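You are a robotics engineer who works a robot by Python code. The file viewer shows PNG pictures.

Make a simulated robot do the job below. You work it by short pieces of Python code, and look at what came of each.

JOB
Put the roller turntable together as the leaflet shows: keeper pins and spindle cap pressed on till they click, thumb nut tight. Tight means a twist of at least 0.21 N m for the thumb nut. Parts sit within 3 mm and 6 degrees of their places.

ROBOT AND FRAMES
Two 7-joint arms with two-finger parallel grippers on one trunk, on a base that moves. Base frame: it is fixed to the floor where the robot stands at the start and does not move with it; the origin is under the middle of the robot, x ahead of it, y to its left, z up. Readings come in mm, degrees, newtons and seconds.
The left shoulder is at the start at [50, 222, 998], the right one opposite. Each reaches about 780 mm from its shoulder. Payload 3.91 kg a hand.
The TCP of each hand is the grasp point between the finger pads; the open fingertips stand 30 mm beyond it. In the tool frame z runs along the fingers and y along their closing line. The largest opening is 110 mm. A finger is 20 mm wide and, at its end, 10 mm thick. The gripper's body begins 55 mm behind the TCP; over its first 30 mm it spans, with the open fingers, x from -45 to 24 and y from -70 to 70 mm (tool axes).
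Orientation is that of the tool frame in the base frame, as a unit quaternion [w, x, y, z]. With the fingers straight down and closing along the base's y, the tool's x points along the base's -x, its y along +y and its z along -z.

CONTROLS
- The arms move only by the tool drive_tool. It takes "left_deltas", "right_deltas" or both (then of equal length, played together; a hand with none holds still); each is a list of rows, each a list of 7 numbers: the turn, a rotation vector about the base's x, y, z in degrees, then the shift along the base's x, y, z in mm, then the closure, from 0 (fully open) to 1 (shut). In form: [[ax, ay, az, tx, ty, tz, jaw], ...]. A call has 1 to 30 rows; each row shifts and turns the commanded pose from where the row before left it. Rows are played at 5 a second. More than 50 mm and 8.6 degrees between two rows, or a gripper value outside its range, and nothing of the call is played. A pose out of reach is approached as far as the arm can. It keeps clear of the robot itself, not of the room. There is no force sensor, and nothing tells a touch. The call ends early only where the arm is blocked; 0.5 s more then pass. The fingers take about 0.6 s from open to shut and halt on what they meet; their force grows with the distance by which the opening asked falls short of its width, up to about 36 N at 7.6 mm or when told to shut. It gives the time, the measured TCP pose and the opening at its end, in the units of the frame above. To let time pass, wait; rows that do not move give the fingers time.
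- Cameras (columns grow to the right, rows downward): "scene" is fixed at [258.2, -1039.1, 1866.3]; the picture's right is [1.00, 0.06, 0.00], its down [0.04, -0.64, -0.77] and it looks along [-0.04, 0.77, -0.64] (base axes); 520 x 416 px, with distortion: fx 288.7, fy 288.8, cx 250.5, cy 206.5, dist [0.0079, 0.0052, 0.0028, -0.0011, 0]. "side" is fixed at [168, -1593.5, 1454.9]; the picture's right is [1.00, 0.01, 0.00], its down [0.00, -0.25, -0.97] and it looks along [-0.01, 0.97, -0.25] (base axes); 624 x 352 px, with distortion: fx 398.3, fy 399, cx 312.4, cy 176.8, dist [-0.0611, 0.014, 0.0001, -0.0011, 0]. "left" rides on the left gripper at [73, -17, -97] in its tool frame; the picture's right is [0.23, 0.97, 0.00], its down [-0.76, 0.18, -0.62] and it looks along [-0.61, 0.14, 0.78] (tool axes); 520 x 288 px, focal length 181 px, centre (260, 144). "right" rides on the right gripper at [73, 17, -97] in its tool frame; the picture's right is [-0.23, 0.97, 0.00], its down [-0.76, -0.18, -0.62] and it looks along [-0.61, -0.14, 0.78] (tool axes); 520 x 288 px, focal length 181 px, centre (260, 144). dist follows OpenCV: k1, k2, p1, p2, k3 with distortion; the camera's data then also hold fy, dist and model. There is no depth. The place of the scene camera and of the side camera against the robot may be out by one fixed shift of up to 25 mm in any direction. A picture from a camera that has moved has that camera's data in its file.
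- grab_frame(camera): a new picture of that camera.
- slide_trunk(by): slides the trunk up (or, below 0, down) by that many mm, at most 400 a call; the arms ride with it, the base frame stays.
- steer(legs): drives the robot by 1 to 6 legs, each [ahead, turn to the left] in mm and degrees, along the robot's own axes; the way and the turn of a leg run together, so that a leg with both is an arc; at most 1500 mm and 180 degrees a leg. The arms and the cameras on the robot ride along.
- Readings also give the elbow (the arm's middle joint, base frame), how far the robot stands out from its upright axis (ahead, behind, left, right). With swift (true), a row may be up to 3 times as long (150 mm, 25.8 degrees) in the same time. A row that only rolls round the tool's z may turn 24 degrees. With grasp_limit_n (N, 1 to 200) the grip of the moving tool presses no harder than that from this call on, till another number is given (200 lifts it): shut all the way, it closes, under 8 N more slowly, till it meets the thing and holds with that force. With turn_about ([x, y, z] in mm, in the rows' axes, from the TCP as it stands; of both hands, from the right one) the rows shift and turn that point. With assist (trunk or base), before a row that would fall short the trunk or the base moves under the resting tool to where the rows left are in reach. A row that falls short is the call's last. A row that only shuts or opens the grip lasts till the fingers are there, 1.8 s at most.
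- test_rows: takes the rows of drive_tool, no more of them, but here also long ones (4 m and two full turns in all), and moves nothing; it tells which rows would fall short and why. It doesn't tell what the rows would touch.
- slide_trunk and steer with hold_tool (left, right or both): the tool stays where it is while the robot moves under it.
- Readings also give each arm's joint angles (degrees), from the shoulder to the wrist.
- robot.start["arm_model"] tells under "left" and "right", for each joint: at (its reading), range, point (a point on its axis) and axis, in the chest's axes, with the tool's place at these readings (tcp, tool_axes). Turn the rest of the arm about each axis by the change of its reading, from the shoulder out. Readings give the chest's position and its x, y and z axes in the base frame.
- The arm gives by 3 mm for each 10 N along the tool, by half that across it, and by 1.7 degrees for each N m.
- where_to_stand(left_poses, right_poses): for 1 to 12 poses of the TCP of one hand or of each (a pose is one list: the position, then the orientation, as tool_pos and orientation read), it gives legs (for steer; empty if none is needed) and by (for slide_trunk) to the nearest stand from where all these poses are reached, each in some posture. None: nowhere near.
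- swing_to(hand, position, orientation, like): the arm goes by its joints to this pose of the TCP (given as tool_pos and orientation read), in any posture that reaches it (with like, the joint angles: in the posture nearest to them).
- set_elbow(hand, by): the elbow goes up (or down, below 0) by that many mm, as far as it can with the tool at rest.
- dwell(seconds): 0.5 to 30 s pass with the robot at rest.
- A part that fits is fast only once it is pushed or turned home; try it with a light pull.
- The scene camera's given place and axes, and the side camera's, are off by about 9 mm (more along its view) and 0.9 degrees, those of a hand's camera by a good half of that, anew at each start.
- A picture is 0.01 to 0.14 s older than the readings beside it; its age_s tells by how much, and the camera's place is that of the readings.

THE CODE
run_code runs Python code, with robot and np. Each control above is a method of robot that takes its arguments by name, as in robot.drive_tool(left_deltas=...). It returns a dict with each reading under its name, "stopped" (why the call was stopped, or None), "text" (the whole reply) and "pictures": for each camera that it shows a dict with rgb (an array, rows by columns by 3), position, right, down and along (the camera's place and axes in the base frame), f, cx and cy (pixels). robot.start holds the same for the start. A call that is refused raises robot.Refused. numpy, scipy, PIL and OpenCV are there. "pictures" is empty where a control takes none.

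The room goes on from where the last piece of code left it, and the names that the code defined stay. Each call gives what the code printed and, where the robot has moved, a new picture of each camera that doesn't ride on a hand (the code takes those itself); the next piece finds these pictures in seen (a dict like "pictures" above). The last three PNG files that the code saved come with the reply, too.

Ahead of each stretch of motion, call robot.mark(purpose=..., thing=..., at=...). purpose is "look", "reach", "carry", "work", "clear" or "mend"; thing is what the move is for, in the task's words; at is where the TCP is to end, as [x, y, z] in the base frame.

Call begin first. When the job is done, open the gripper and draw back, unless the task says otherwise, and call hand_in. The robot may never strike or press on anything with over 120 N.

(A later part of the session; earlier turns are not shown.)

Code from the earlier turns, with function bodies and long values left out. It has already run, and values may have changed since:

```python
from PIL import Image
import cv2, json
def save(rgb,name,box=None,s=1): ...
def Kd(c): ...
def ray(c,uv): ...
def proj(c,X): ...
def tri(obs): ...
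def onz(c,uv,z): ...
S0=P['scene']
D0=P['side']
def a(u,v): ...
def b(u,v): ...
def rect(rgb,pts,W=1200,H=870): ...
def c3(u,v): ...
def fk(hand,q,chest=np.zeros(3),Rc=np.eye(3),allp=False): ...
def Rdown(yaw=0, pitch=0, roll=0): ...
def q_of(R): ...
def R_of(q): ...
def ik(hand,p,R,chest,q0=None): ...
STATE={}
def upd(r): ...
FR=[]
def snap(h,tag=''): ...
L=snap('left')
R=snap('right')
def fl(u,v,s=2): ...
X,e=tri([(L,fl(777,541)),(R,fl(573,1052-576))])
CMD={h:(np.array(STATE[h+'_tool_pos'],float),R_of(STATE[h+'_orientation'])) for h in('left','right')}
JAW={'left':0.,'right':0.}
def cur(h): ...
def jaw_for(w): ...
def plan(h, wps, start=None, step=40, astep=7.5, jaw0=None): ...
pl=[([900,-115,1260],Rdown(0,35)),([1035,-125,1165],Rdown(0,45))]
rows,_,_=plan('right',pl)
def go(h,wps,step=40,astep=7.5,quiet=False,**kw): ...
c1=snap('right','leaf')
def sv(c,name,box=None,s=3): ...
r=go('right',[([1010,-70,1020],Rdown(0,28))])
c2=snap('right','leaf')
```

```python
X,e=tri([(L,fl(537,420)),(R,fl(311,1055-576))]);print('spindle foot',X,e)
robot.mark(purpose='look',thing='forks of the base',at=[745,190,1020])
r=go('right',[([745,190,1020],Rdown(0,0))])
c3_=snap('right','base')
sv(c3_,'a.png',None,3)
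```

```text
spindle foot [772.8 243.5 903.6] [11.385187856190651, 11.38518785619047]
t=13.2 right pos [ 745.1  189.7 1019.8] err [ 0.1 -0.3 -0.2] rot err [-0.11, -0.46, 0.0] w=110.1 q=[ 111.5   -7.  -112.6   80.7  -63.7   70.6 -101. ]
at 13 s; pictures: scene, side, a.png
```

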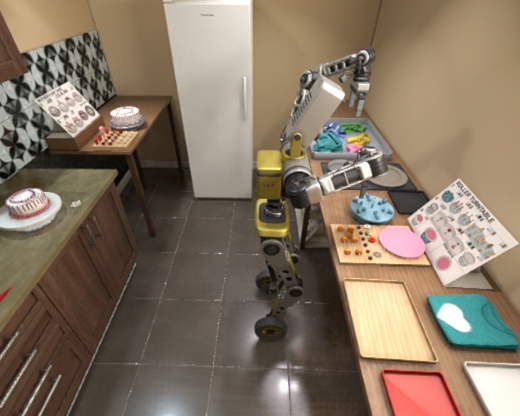

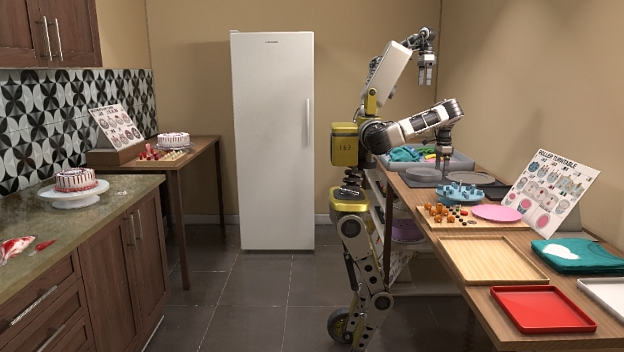

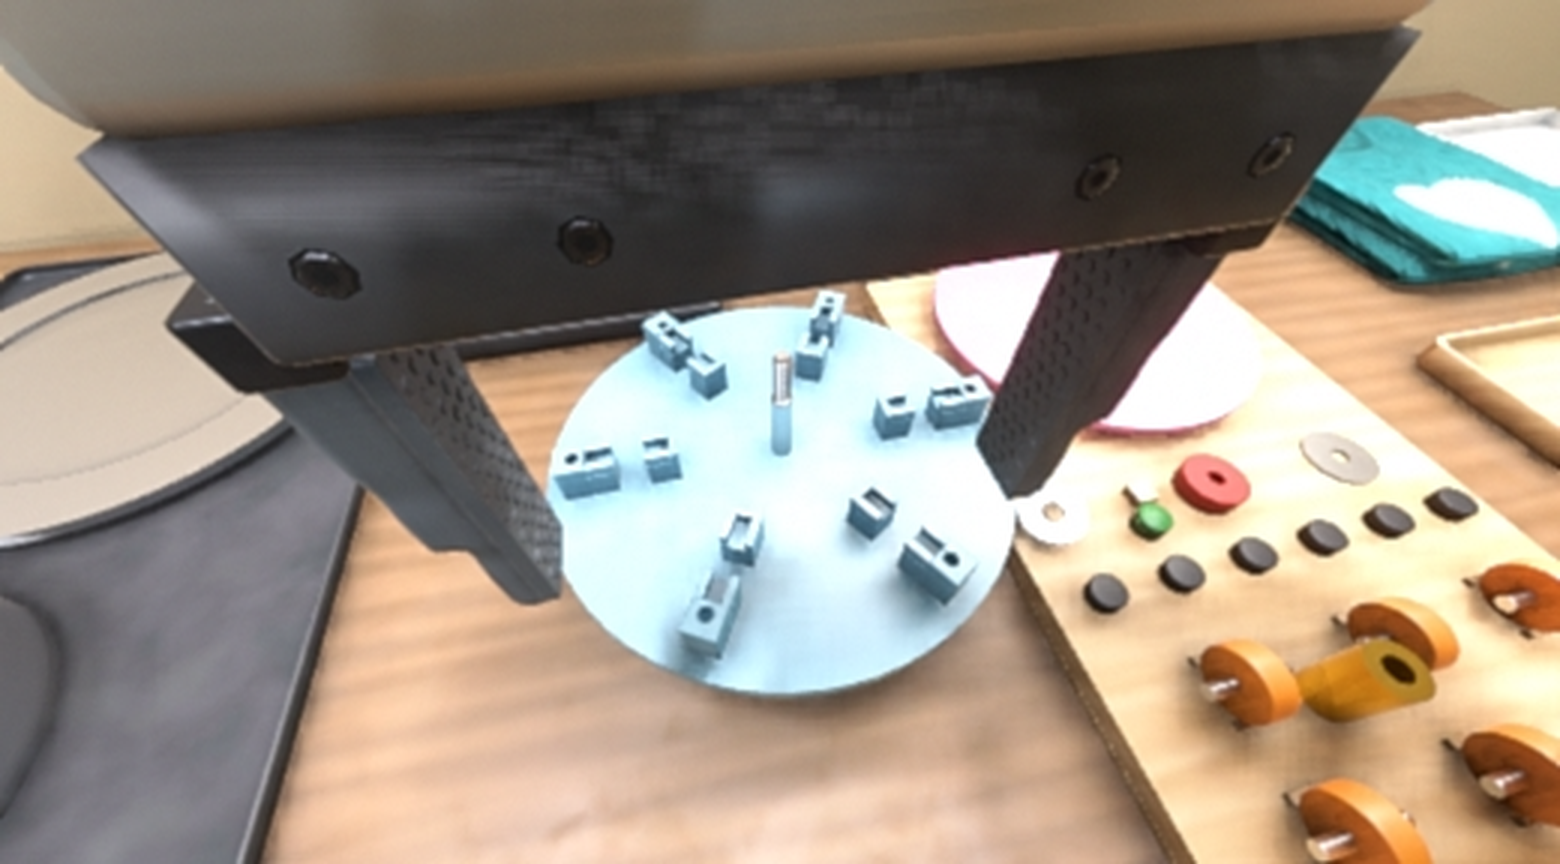

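```python
from PIL import ImageDraw
def F(u,v): return (519-u,287-v)   # flipped px -> raw px (and back)
def zoom(c,box,s,name=None,pts=None,lines=None,grid=10,gamma=1.0,interp=Image.BICUBIC):
    # flipped picture, box in flipped px; ticks in flipped px
    rgb=c['rgb'][::-1,::-1] if c['hand'] in('left','right') else c['rgb']
    rgb=(255*(np.asarray(rgb)/255.)**gamma).astype(np.uint8)
    im=Image.fromarray(rgb).crop(box);im=im.resize((int(im.width*s),int(im.height*s)),interp)
    d=ImageDraw.Draw(im)
    T=lambda u,v:((u-box[0]+.5)*s,(v-box[1]+.5)*s)
    if grid:
        for u in range(-(-box[0]//grid)*grid,box[2],grid):
            x,_=T(u,0);d.line([x,0,x,8],fill=(255,0,0));d.text((x+2,8),str(u),fill=(255,0,0))
        for v in range(-(-box[1]//grid)*grid,box[3],grid):
            _,y=T(0,v);d.line([0,y,8,y],fill=(255,0,0));d.text((10,y-5),str(v),fill=(255,0,0))
    if pts is not None:
        for p in pts:
            x,y=T(p[0],p[1]);d.line([x-4,y,x+4,y],fill=(255,0,255));d.line([x,y-4,x,y+4],fill=(255,0,255))
    if lines is not None:
        for ln in lines:
            col=(255,0,0)
            if isinstance(ln,tuple): ln,col=ln
            d.line([T(*p) for p in ln],fill=col)
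    if name: im.save(name)
    return im
zoom(c3_,(175,90,345,235),8,'a.png',gamma=1.5)
zoom(c3_,(330,130,520,288),7,'b.png',gamma=1.5)
```

```text
at 13 s; pictures: a.png, b.png
```

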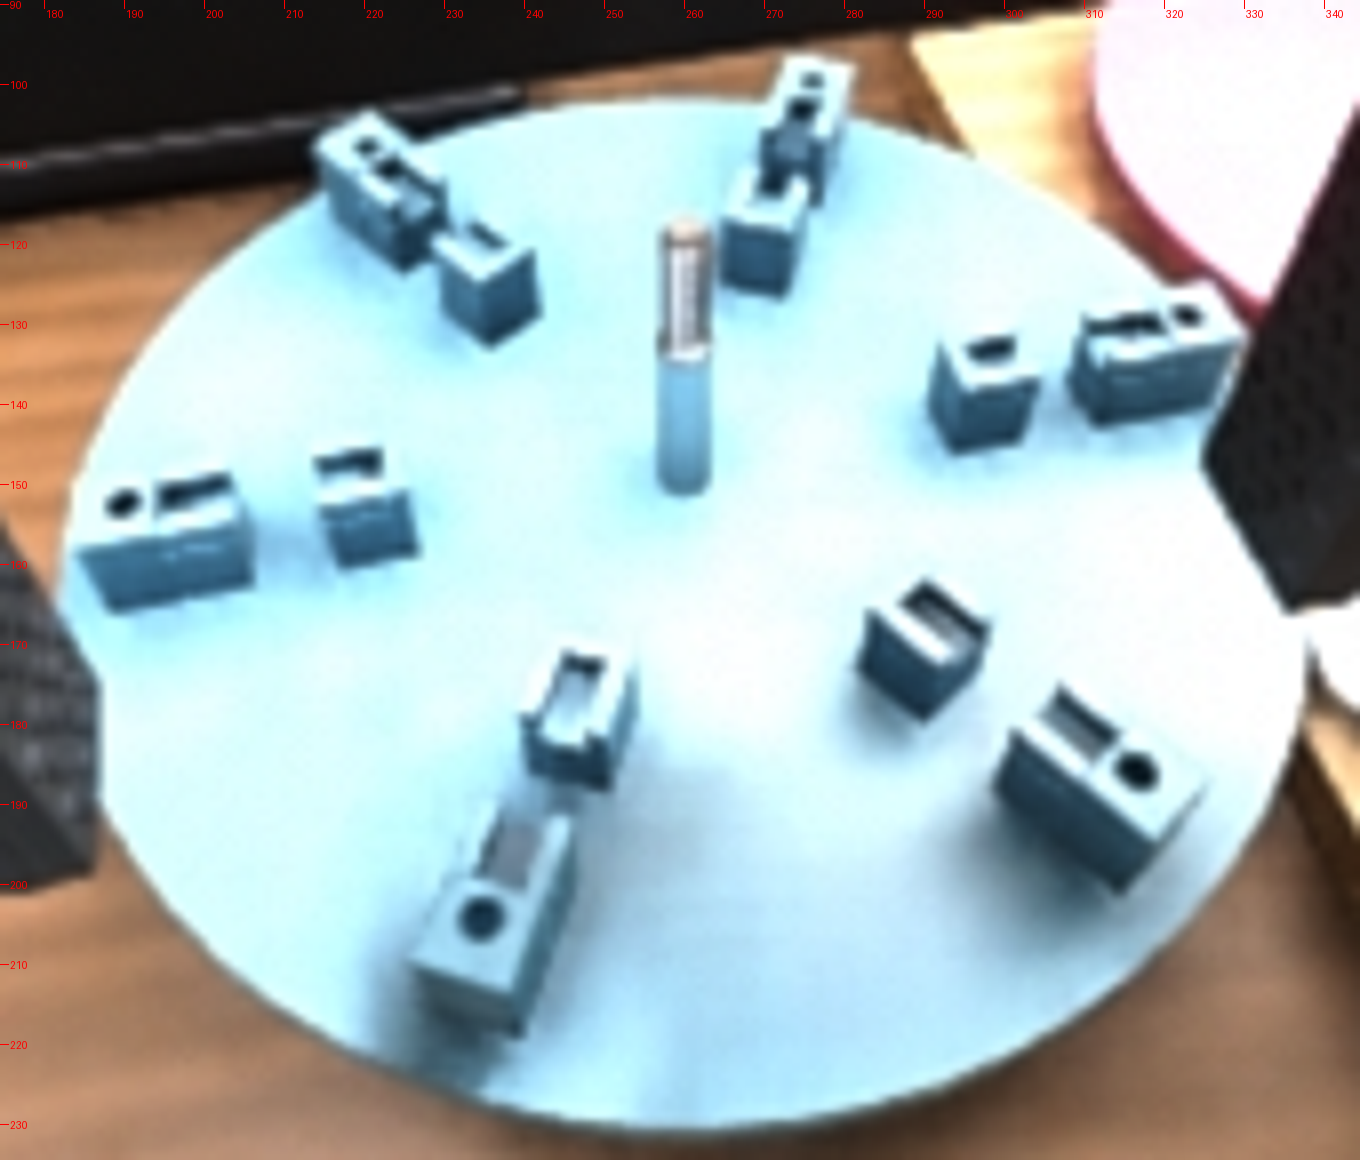

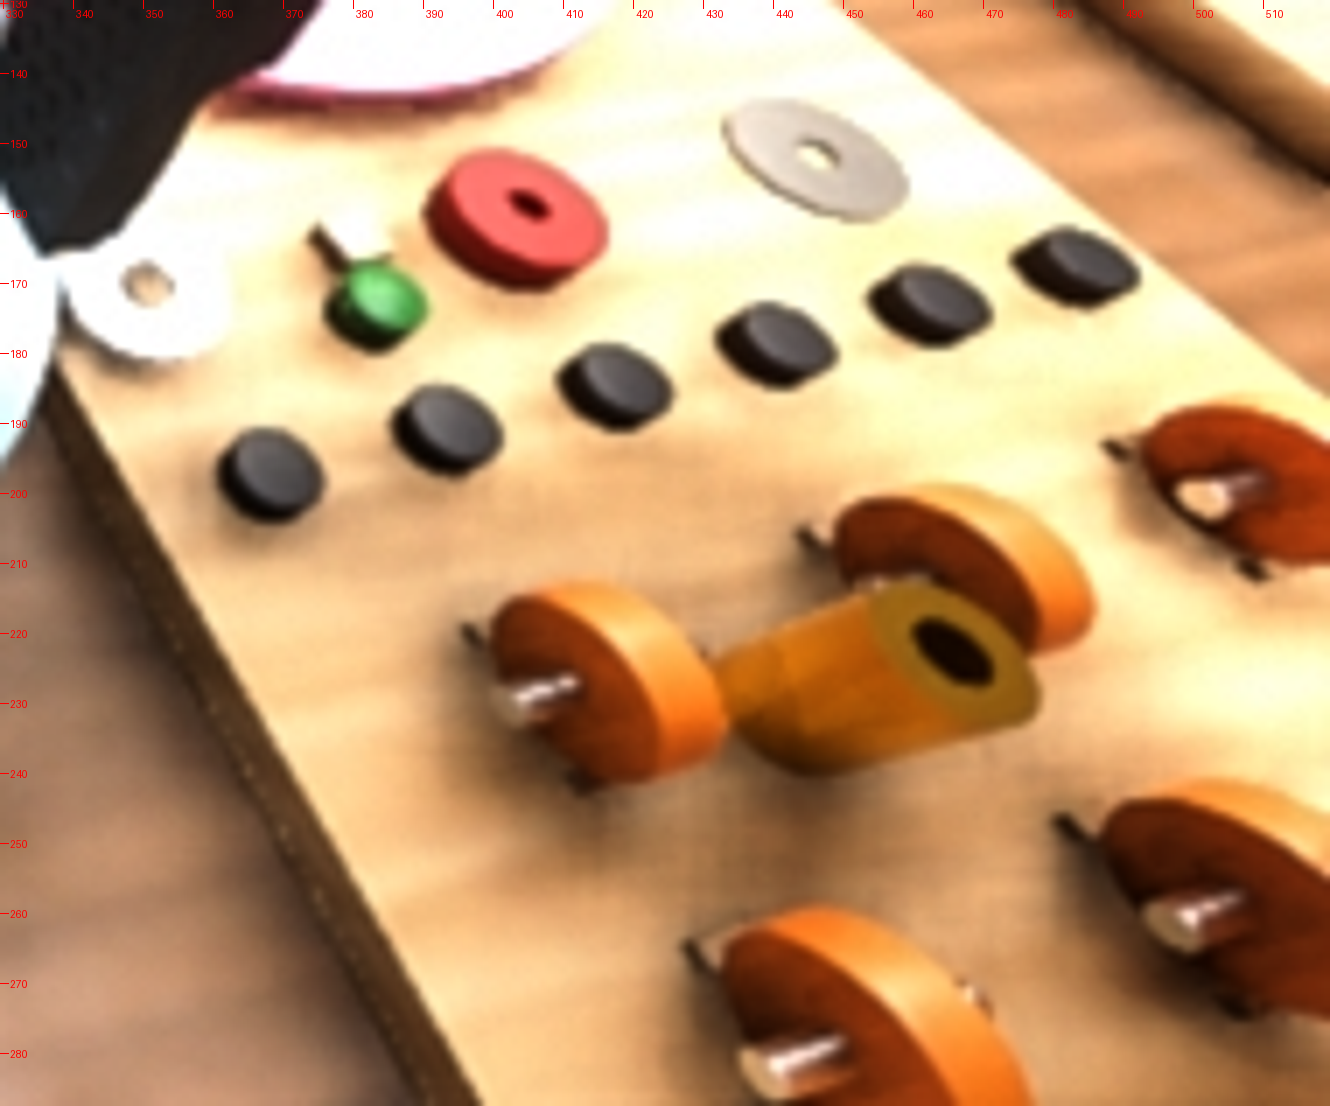

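```python
zoom(R,(105,195,320,288),7,'a.png',gamma=1.5)
zoom(L,(225,170,420,288),7,'b.png',gamma=1.5)
for c in FR: print(c['id'],c['hand'],c['position'],c['tp'])
```

```text
0 left [ 579.6  226.8 1512.8] [ 652.9  243.9 1416.3]
1 right [ 585.4  -29.3 1489.6] [ 661.   -46.4 1392.9]
2 right [ 887.6  -56.3 1173.7] [1007.9  -72.9 1150.4]
3 right [ 898.7  -51.3 1072.5] [1009.8  -68.8 1020.7]
4 right [ 670.5  208.  1116.7] [ 745.1  189.7 1019.8]
at 13 s; pictures: a.png, b.png
```

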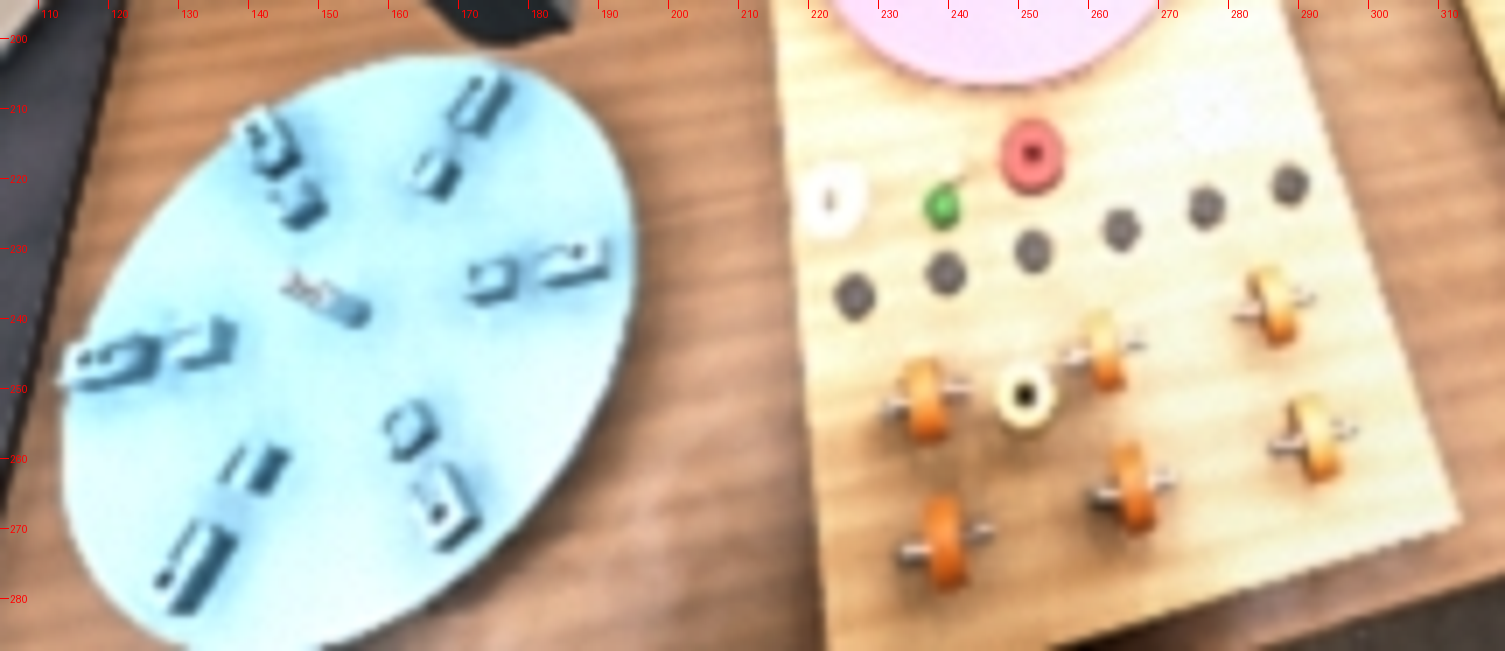

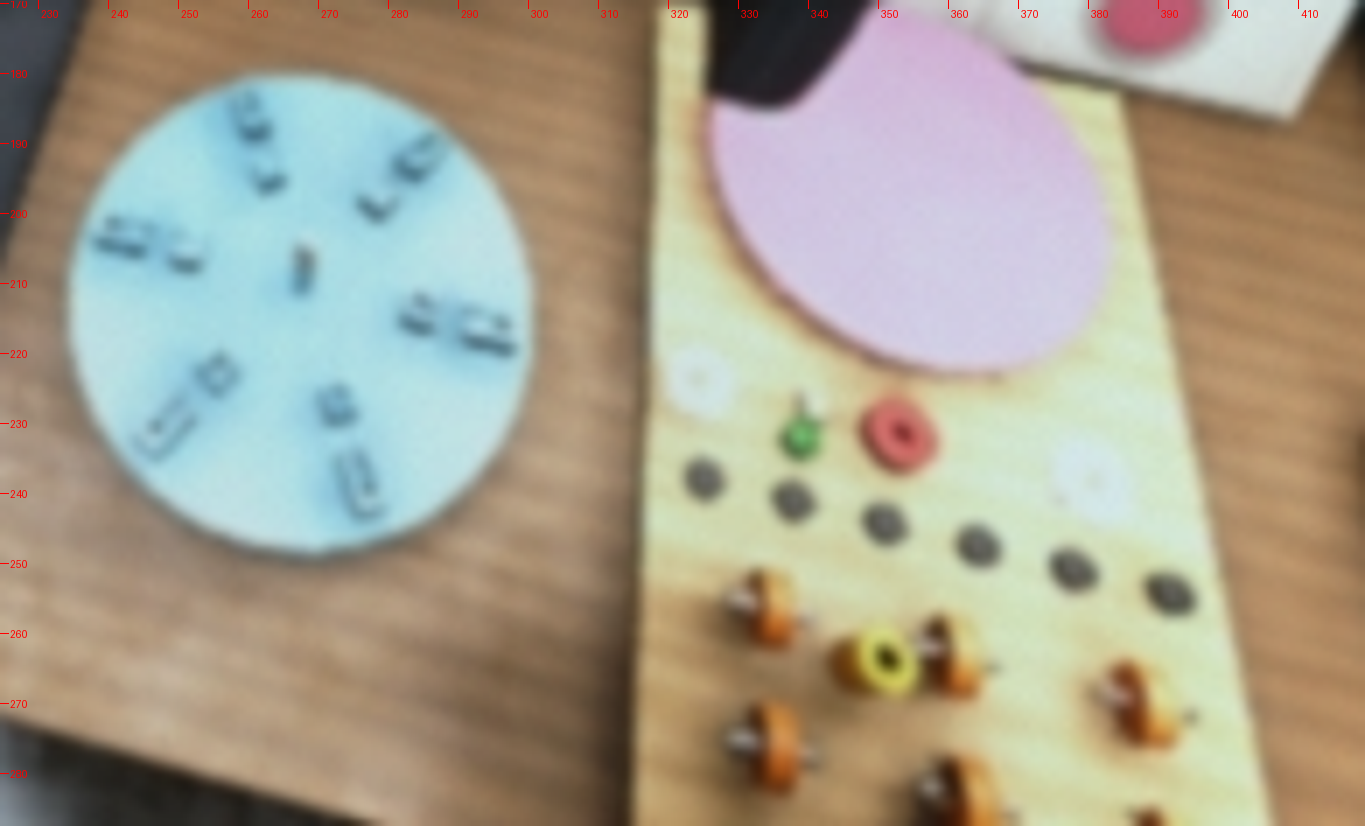

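```python
OBS={}  # name -> {frame id: flipped px}
def zp(box,s,x,y): return (box[0]+x/s-.5,box[1]+y/s-.5)
def add(fid,box,s,d):
    for k,(x,y) in d.items(): OBS.setdefault(k,{})[fid]=zp(box,s,x,y)
add(1,(105,195),7,{'pin0':(854,297),'pin1':(946,273),'pin2':(1033,251),'pin3':(1121,229),'pin4':(1206,207),'pin5':(1290,185),'nut':(1032,153),'sleeve':(1025,396),'wwash':(830,200),'cap':(941,204),
 'hA':(163,579),'hB':(439,513),'hC':(578,251),'hE':(254,133),'hF':(87,358),'sp':(290,284)})
add(4,(175,90),8,{'hA':(482,918),'hB':(1137,770),'hC':(1187,316),'hD':(811,80),'hE':(367,146),'hF':(124,502),'sp':(685,229)})
add(4,(330,130),7,{'pin0':(277,470),'pin1':(454,424),'pin2':(623,381),'pin3':(785,339),'pin4':(939,299),'pin5':(1085,261),'nut':(530,204),'sleeve':(954,653),'wwash':(148,284),'cap':(385,296),'swash':(818,153)})
for k,o in OBS.items():
    if len(o)>1:
        X,e=tri([(FR[i],F(*uv)) for i,uv in o.items()]);print(k,X,np.round(e,1))
for k,p in {'r00':(926,398),'r01':(1104,352),'r02':(1274,306),'r10':(945,543),'r11':(1132,488),'r12':(1313,437)}.items():
    print(k,onz(FR[1],F(*zp((105,195),7,*p)),875))
```

```text
pin0 [728.6  40.4 880.7] [3.2 3.2]
pin1 [729.3  -0.1 879.9] [3.2 3.2]
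pin2 [729.4 -39.2 880.6] [3.2 3.2]
pin3 [729.7 -79.5 880.3] [3.3 3.3]
pin4 [ 730.1 -119.3  880.4] [3.3 3.3]
pin5 [ 730.8 -159.6  879.9] [3.3 3.3]
nut [768.9 -46.7 885.4] [2.8 2.8]
sleeve [671.4 -25.4 907.9] [3.1 3.1]
wwash [769.   46.2 886.2] [3. 3.]
cap [756.7  -2.4 883.6] [2.8 2.8]
hA [ 665.7  203.2 1089.8] [15.4 15.4]
hB [ 684.   162.2 1021.6] [23. 23.]
hC [ 746.9  127.4 1003. ] [14. 14.]
hE [ 785.8  216.9 1029.9] [7.2 7.2]
hF [ 708.1  225.1 1078.9] [7.3 7.3]
sp [ 729.1  192.  1057.5] [2.3 2.3]
r00 [681.5  15.8 875. ]
r01 [681.5 -61.  875. ]
r02 [ 682.2 -137.5  875. ]
r10 [630.6  15.8 875. ]
r11 [631.7 -60.7 875. ]
r12 [ 632.1 -137.8  875. ]
at 13 s; pictures: none, as the robot has not moved
```

```python
for k in ['hA','hB','hC','hD','hE','hF','sp']:
    print(k,[onz(FR[i],F(*uv),930) for i,uv in OBS[k].items()])
```

```text
hA [array([678.1, 283.8, 930. ]), array([743.4, 216.4, 930. ])]
hB [array([676.5, 190. , 930. ]), array([743.4, 124.6, 930. ])]
hC [array([756. , 142.3, 930. ]), array([822. ,  79.3, 930. ])]
hD [array([900.9, 125.2, 930. ])]
hE [array([835.5, 279.2, 930. ]), array([900.5, 216.1, 930. ])]
hF [array([759. , 327.7, 930. ]), array([822.5, 262. , 930. ])]
sp [array([769.2, 254.8, 930. ]), array([863.6, 160.7, 930. ])]
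at 13 s; pictures: none, as the robot has not moved
```

```python
L2=snap('left');S1=snap('scene');D1=snap('side')
save(np.vstack([L['rgb'][::-1,::-1][110:,100:440],L2['rgb'][::-1,::-1][110:,100:440]]),'a.png',s=3.5)
save(np.hstack([S0['rgb'][150:280,310:450],S1['rgb'][150:280,310:450]]),'b.png',s=5)
save(np.hstack([D0['rgb'][140:240,395:535],D1['rgb'][140:240,395:535]]),'c.png',s=5)
```

```text
at 13 s; pictures: a.png, b.png, c.png
```

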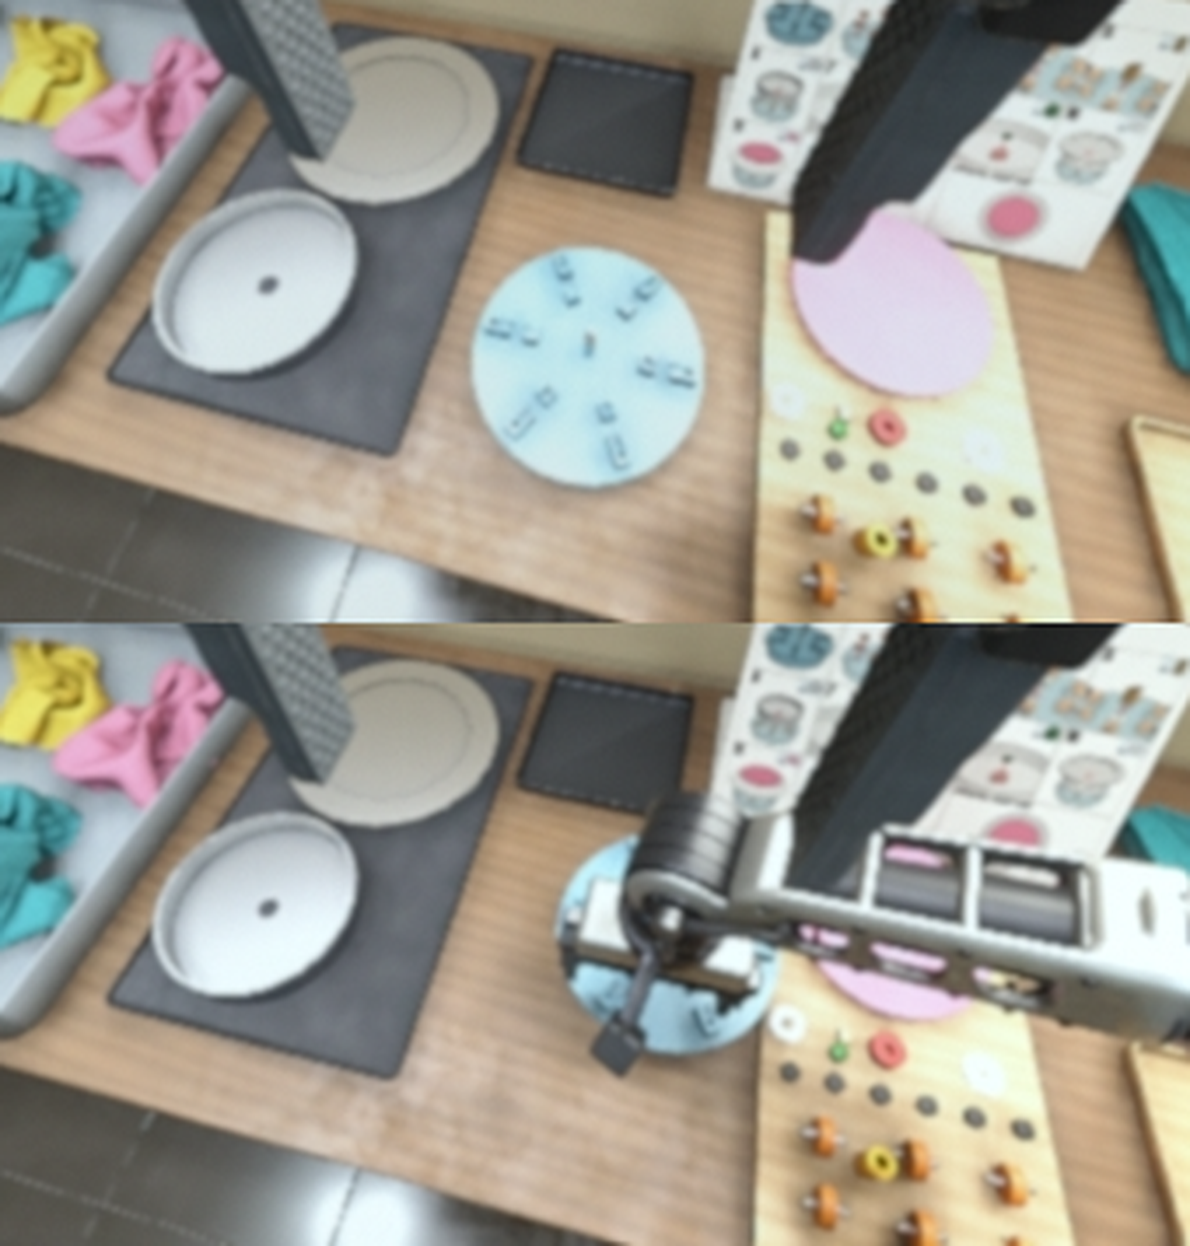

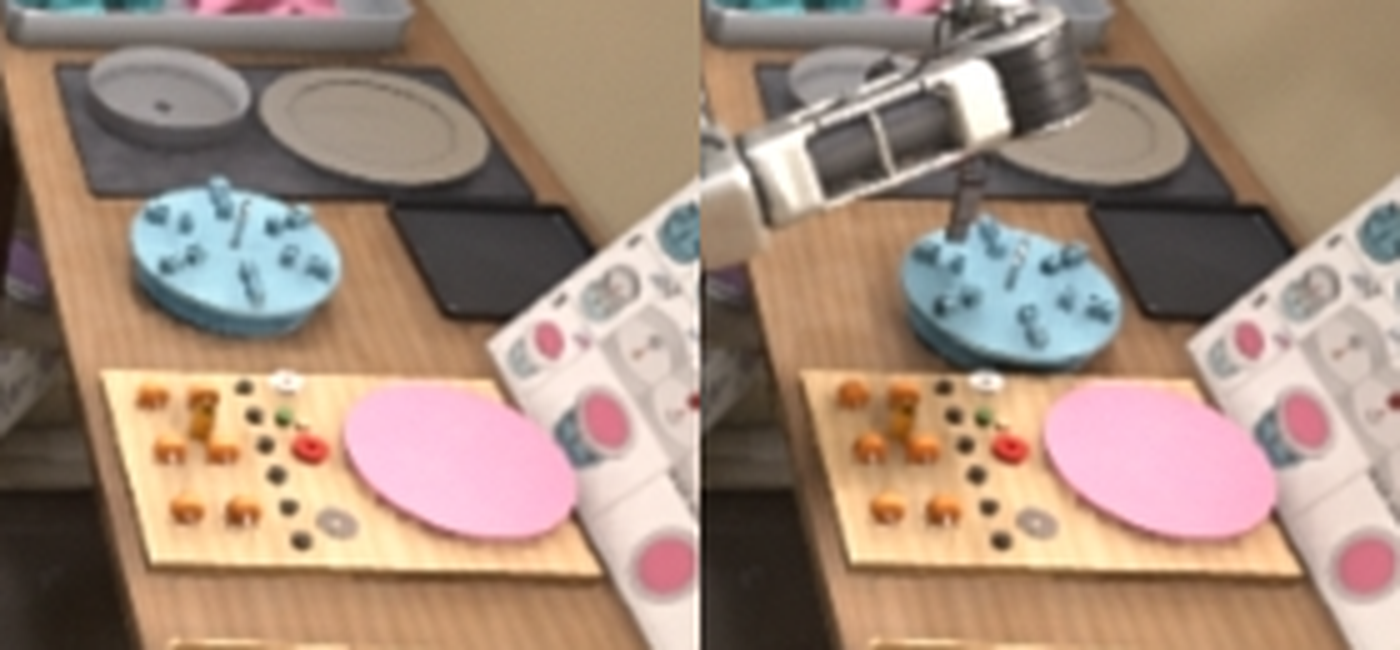

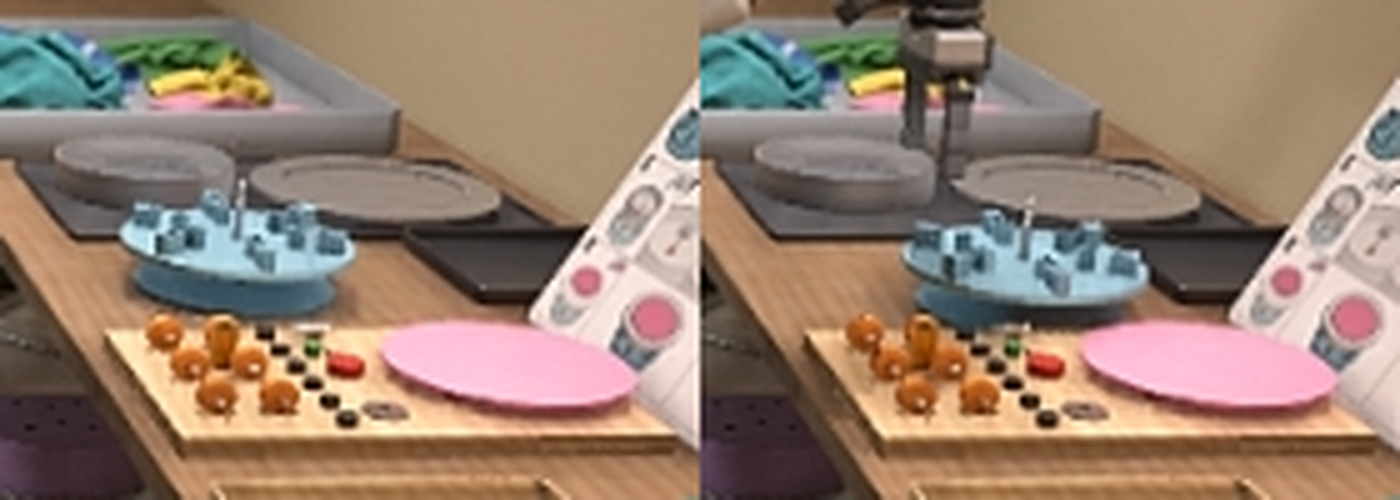

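```python
for k in ['hA','hB','hC','hE','hF','sp']: OBS[k].pop(1,None)
def toolpts(c,P): return c['tp']+R_of(c['tq']).apply(np.array(P,float))
def projF(c,X):
    uv=proj(c,X);return np.c_[519-uv[:,0],287-uv[:,1]]
c=c3_
Rc=np.array([c['right'],c['down'],c['along']]);Rt=R_of(c['tq'])
print(Rt.inv().apply(c['position']-c['tp']));print(np.round(Rt.inv().apply(Rc),4).tolist())
for cc in FR[1:5]:
    Rc=np.array([cc['right'],cc['down'],cc['along']]);Rt=R_of(cc['tq'])
    print(Rt.inv().apply(cc['position']-cc['tp']),np.round(Rt.inv().apply(Rc),4).tolist())
pp=[[x,y,30] for x in(-10,10) for y in(-65,-55,55,65)]
uv=projF(c1,toolpts(c1,pp));print(uv)
i1=zoom(c1,(135,140,205,210),10,pts=uv,gamma=.7);i2=zoom(c1,(310,110,380,180),10,pts=uv,gamma=.7)
im=Image.new('RGB',(1400,700));im.paste(i1,(0,0));im.paste(i2,(700,0));im.save('a.png')
def ortho(c,cx,cy,z,half,s,name=None,ang=0,gamma=1.0):
    # top view: up=+x, left=+y (rotated by ang)
    n=int(2*half*s);g=(np.arange(n)+.5)/s-half
    U,V=np.meshgrid(g,g);ca,sa=np.cos(np.radians(ang)),np.sin(np.radians(ang))
    X=cx+(-V)*ca-(-U)*sa;Y=cy+(-V)*sa+(-U)*ca
    Pw=np.stack([X,Y,np.full_like(X,z)],-1).reshape(-1,3)
    Rm=np.array([c['right'],c['down'],c['along']]);Xc=(Pw-c['position'])@Rm.T
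    u=(c['f']*Xc[:,0]/Xc[:,2]+c['cx']).reshape(n,n);v=(c['f']*Xc[:,1]/Xc[:,2]+c['cy']).reshape(n,n)
    im=cv2.remap(np.asarray(c['rgb']),u.astype(np.float32),v.astype(np.float32),cv2.INTER_CUBIC)
    im=Image.fromarray((255*(im/255.)**gamma).astype(np.uint8))
    if name: im.save(name)
    return im
ortho(c3_,822,170.5,930,115,6,'b.png',gamma=1.8)
```

```text
[ 73.8  18.1 -97.5]
[[-0.2271, 0.9739, 0.0027], [-0.7625, -0.1761, -0.6226], [-0.6059, -0.1434, 0.7826]]
[ 75.5  17.6 -96.7] [[-0.2287, 0.9735, -0.0002], [-0.7605, -0.179, -0.6242], [-0.6076, -0.1426, 0.7813]]
[ 73.9  16.5 -97.7] [[-0.2272, 0.9738, 0.0003], [-0.7631, -0.1779, -0.6214], [-0.605, -0.1413, 0.7835]]
[ 73.8  17.2 -98. ] [[-0.2256, 0.9742, -0.0004], [-0.7641, -0.1773, -0.6203], [-0.6045, -0.1396, 0.7843]]
[ 73.8  18.1 -97.5] [[-0.2271, 0.9739, 0.0027], [-0.7625, -0.1761, -0.6226], [-0.6059, -0.1434, 0.7826]]
[[326.3 143.9]
 [315.9 145.9]
 [188.5 170.6]
 [175.5 173.1]
 [337.2 162.4]
 [326.1 164.7]
 [188.2 193.9]
 [174.1 196.9]]
at 13 s; pictures: a.png, b.png
```

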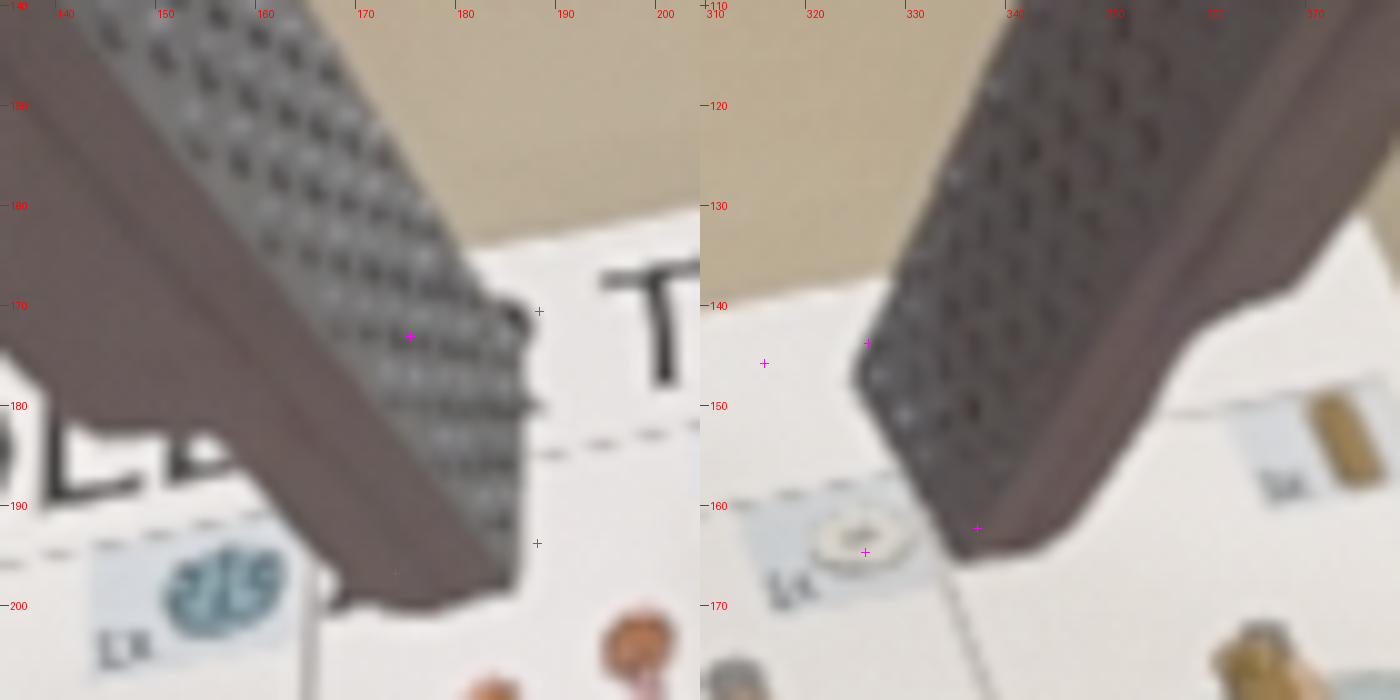

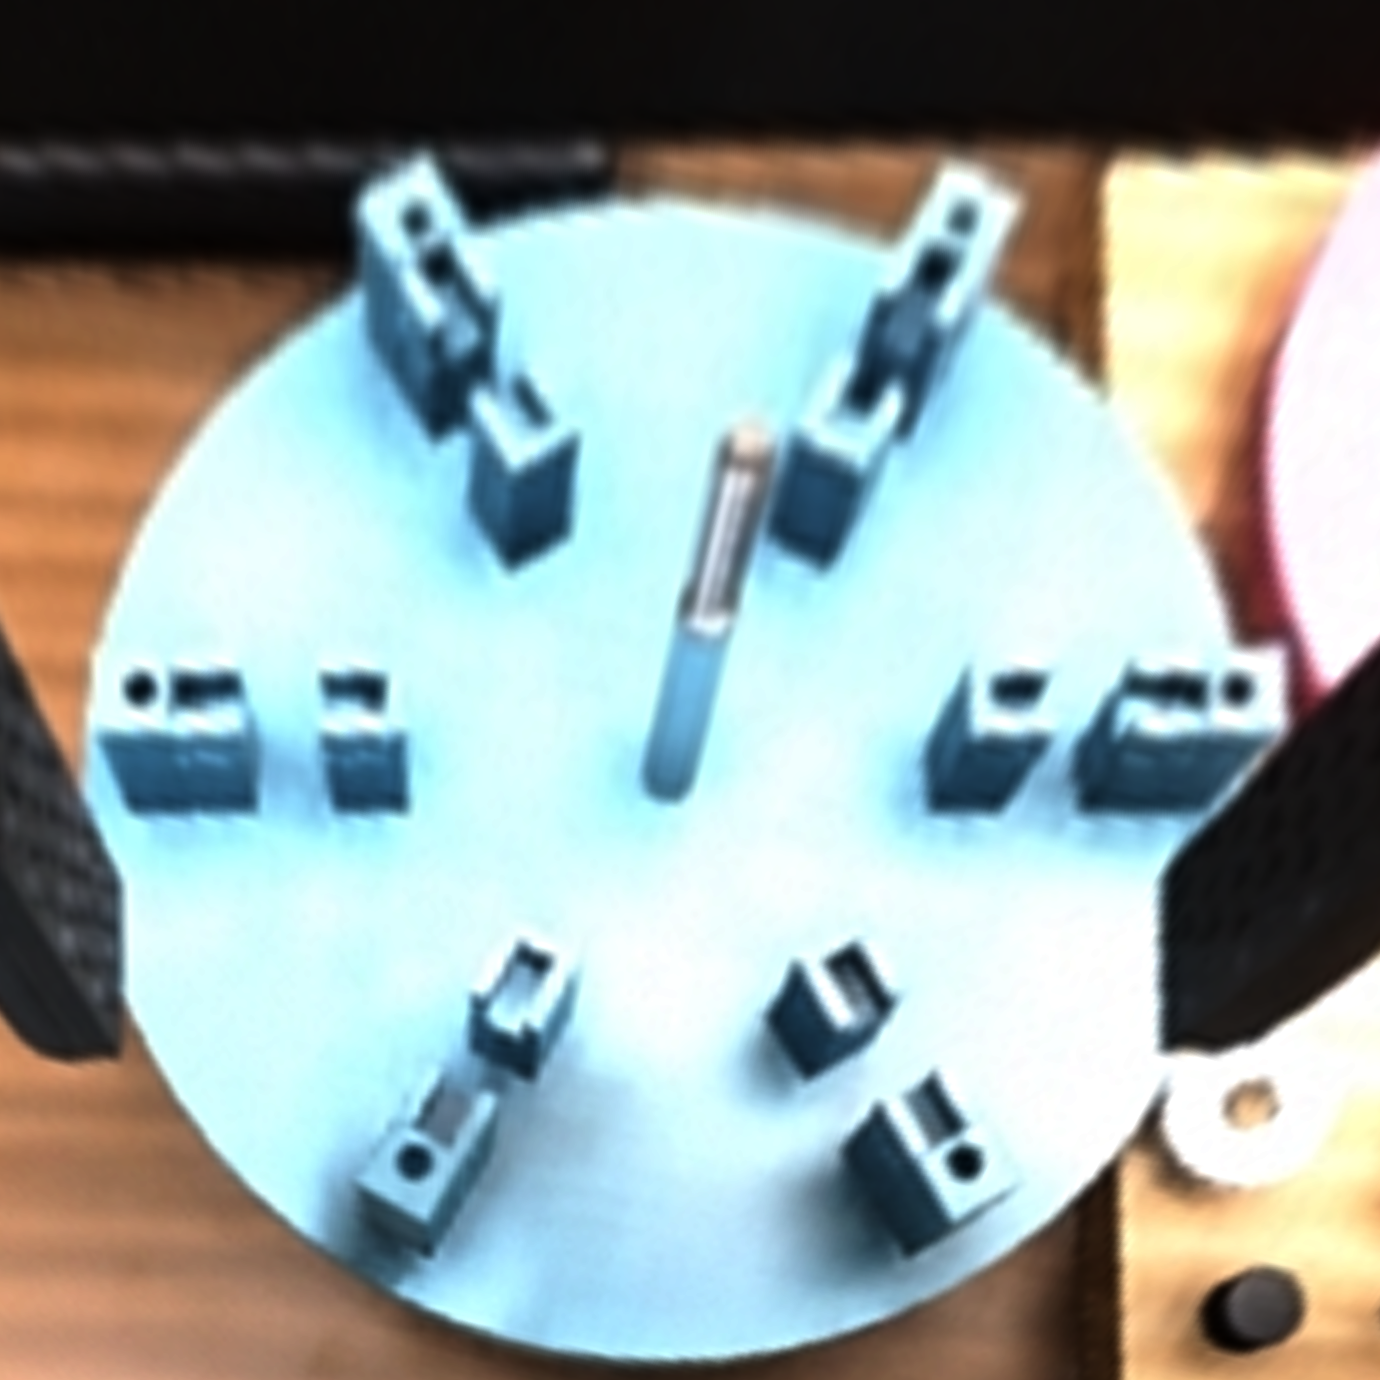

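```python
robot.mark(purpose='reach',thing='roller',at=[631,16,902])
r=go('right',[([690,90,1005],Rdown(-45),jaw_for(80))])
c4=snap('right','way')
r=go('right',[([633,18,965],Rdown(-90),jaw_for(44))])
c5=snap('right','pre')
zoom(c4,(0,0,520,288),3,'a.png',grid=20);zoom(c5,(0,0,520,288),3,'b.png',grid=20)
print(c4['id'],c5['id'],r['text'])
```

```text
t=14.9 right pos [ 689.1   88.3 1003.4] err [-0.9 -1.7 -1.6] rot err [0.27, -0.24, -0.18] w=80.1 q=[ 122.7    7.8 -122.9  111.4  -64.9   55.3  -48.5]
t=16.6 right pos [631.8  17.5 964.3] err [-1.2 -0.5 -0.7] rot err [0.24, 0.08, -0.32] w=44.1 q=[ 128.1   11.7 -135.7  130.9  -77.    40.7    7.9]
8 9 time: 16.6
left_tool_pos: [653.0, 244.4, 1416.4]
left_orientation: [0.0, -0.004, 1.0, -0.001]
left_grip_width: 110.0
left_joint angles: [166.7, 24.1, -121.9, 75.8, -26.6, 115.1, -133.8]
left_elbow: [467.3, 422.9, 1470.9]
right_tool_pos: [631.8, 17.5, 964.3]
right_orientation: [-0.002, 0.709, 0.705, 0.001]
right_grip_width: 44.1
right_joint angles: [128.1, 11.7, -135.7, 130.9, -77.0, 40.7, 7.9]
right_elbow: [638.5, -177.2, 1369.1]
right joints allow a turn about the tool's z of: [180.0, -180.0]
trunk travel left (down, up): [-440.0, 43.0]
robot x, y, heading: [346.2, 92.9, 0.3]
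stands out: [357.0, 293.0, 403.0, 340.0]
chest position: [347.6, 91.3, 1198.8]
chest axes: [[1.0, 0.0046, 0.0], [-0.0046, 1.0, -0.0002], [0.0, 0.0002, 1.0]]
at 17 s; pictures: scene, side, a.png, b.png
```

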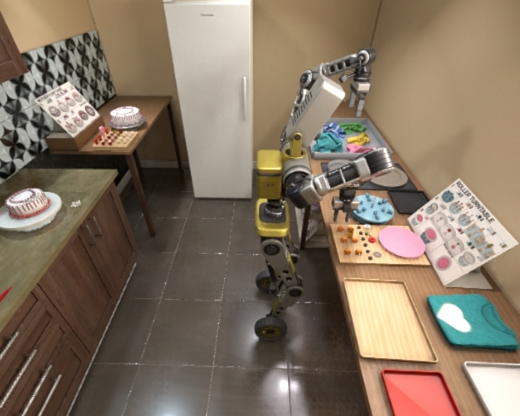

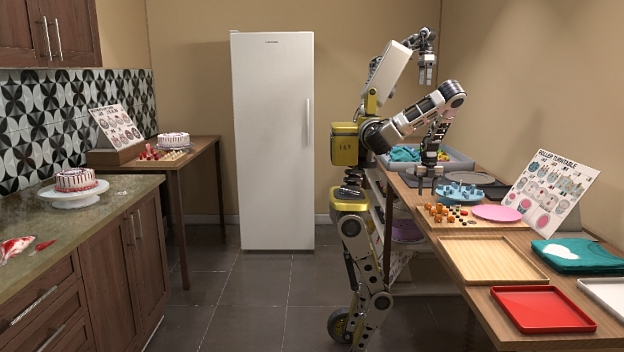

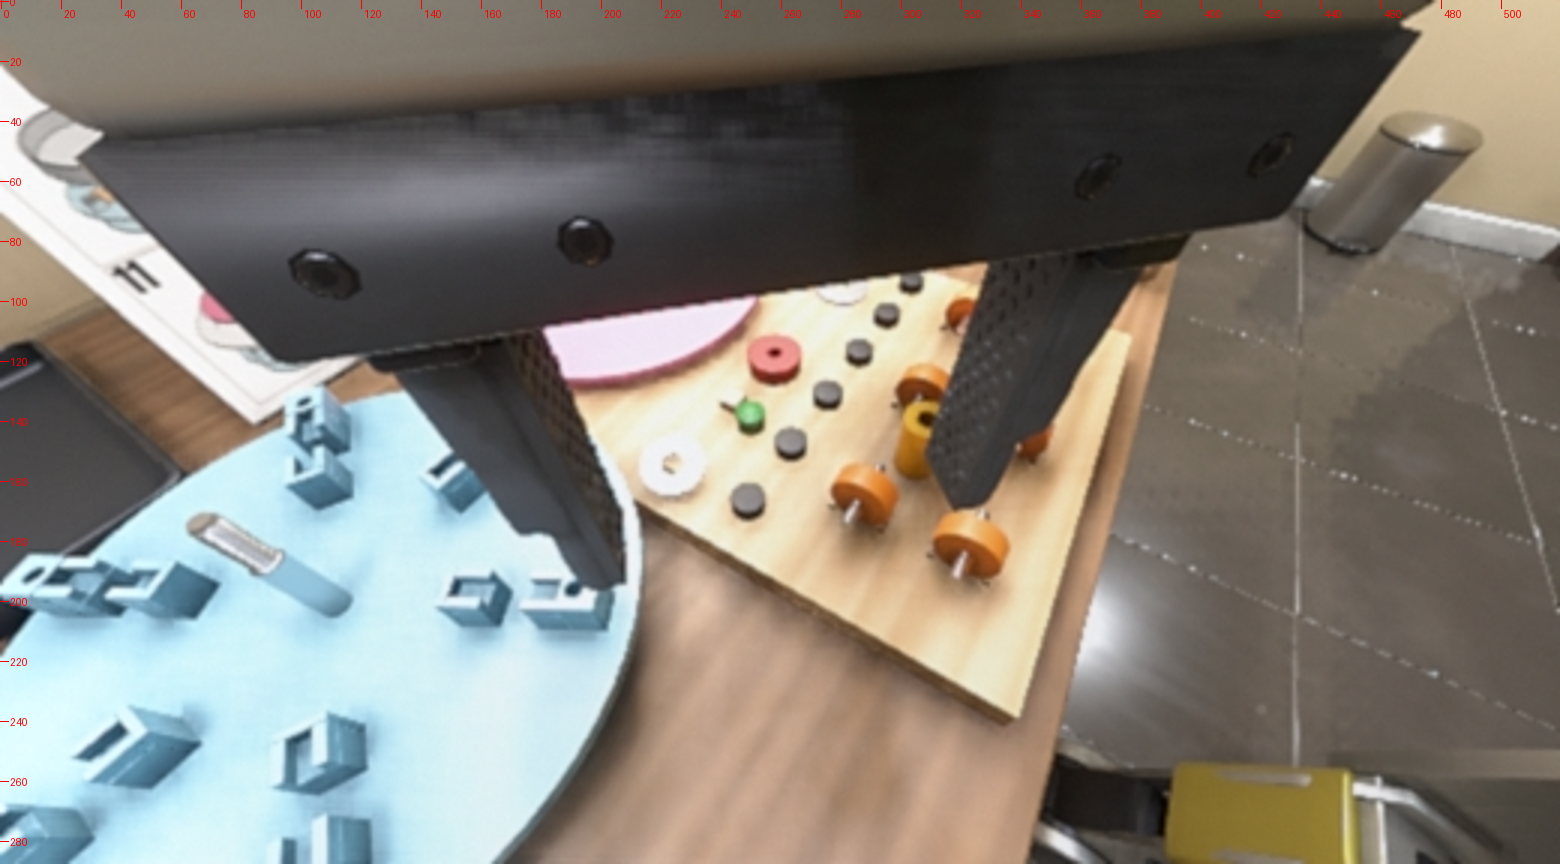

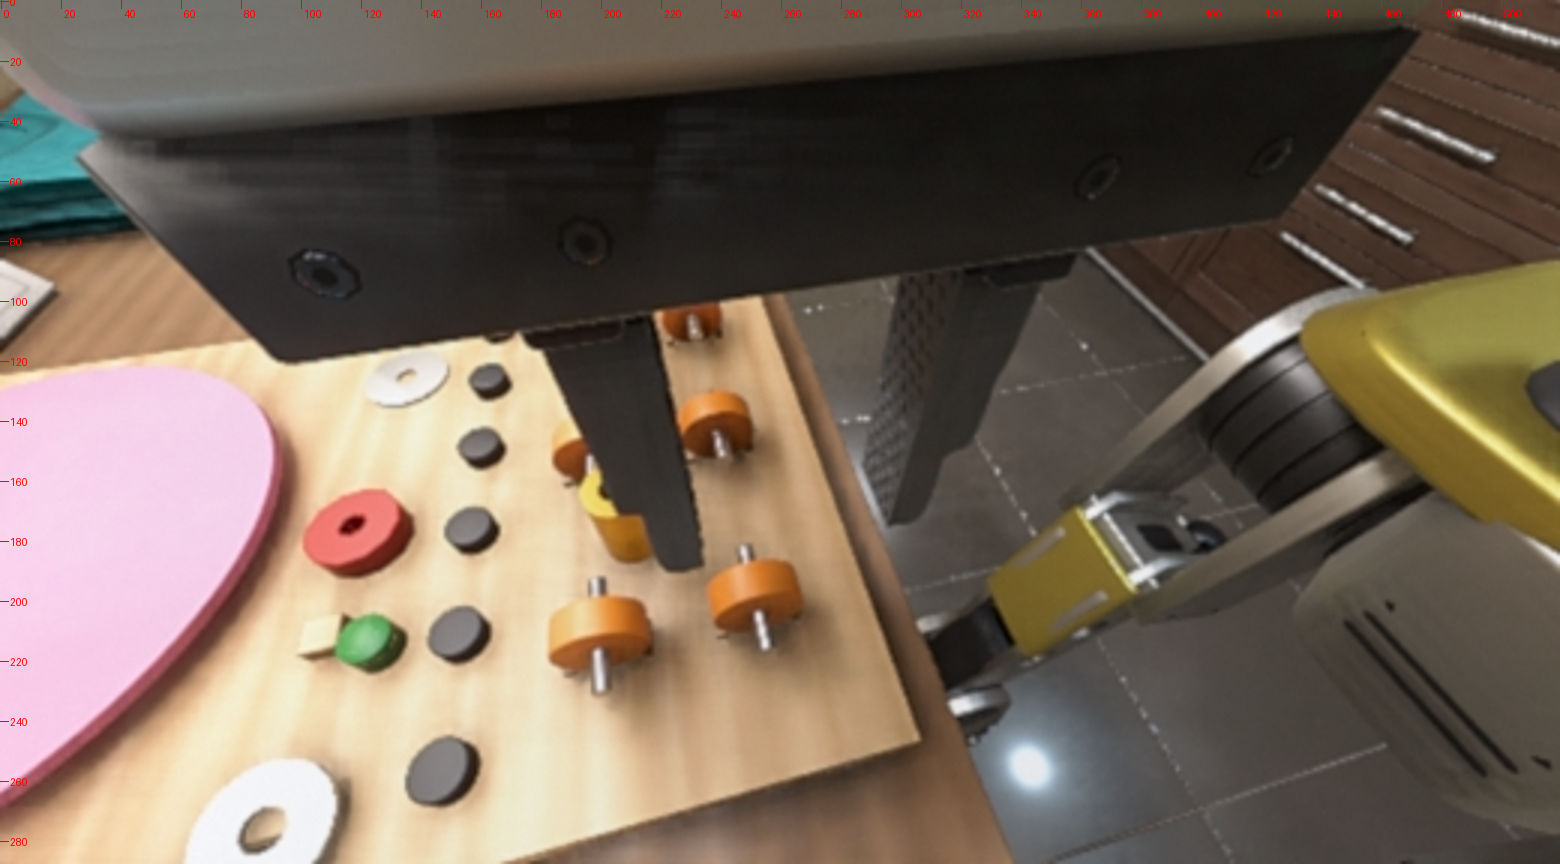

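```python
zoom(c5,(55,95,285,288),6,'a.png')
zoom(c4,(195,80,365,210),8,'b.png')
zoom(c4,(0,120,215,288),7,'c.png',gamma=1.5)
```

```text
at 17 s; pictures: a.png, b.png, c.png
```

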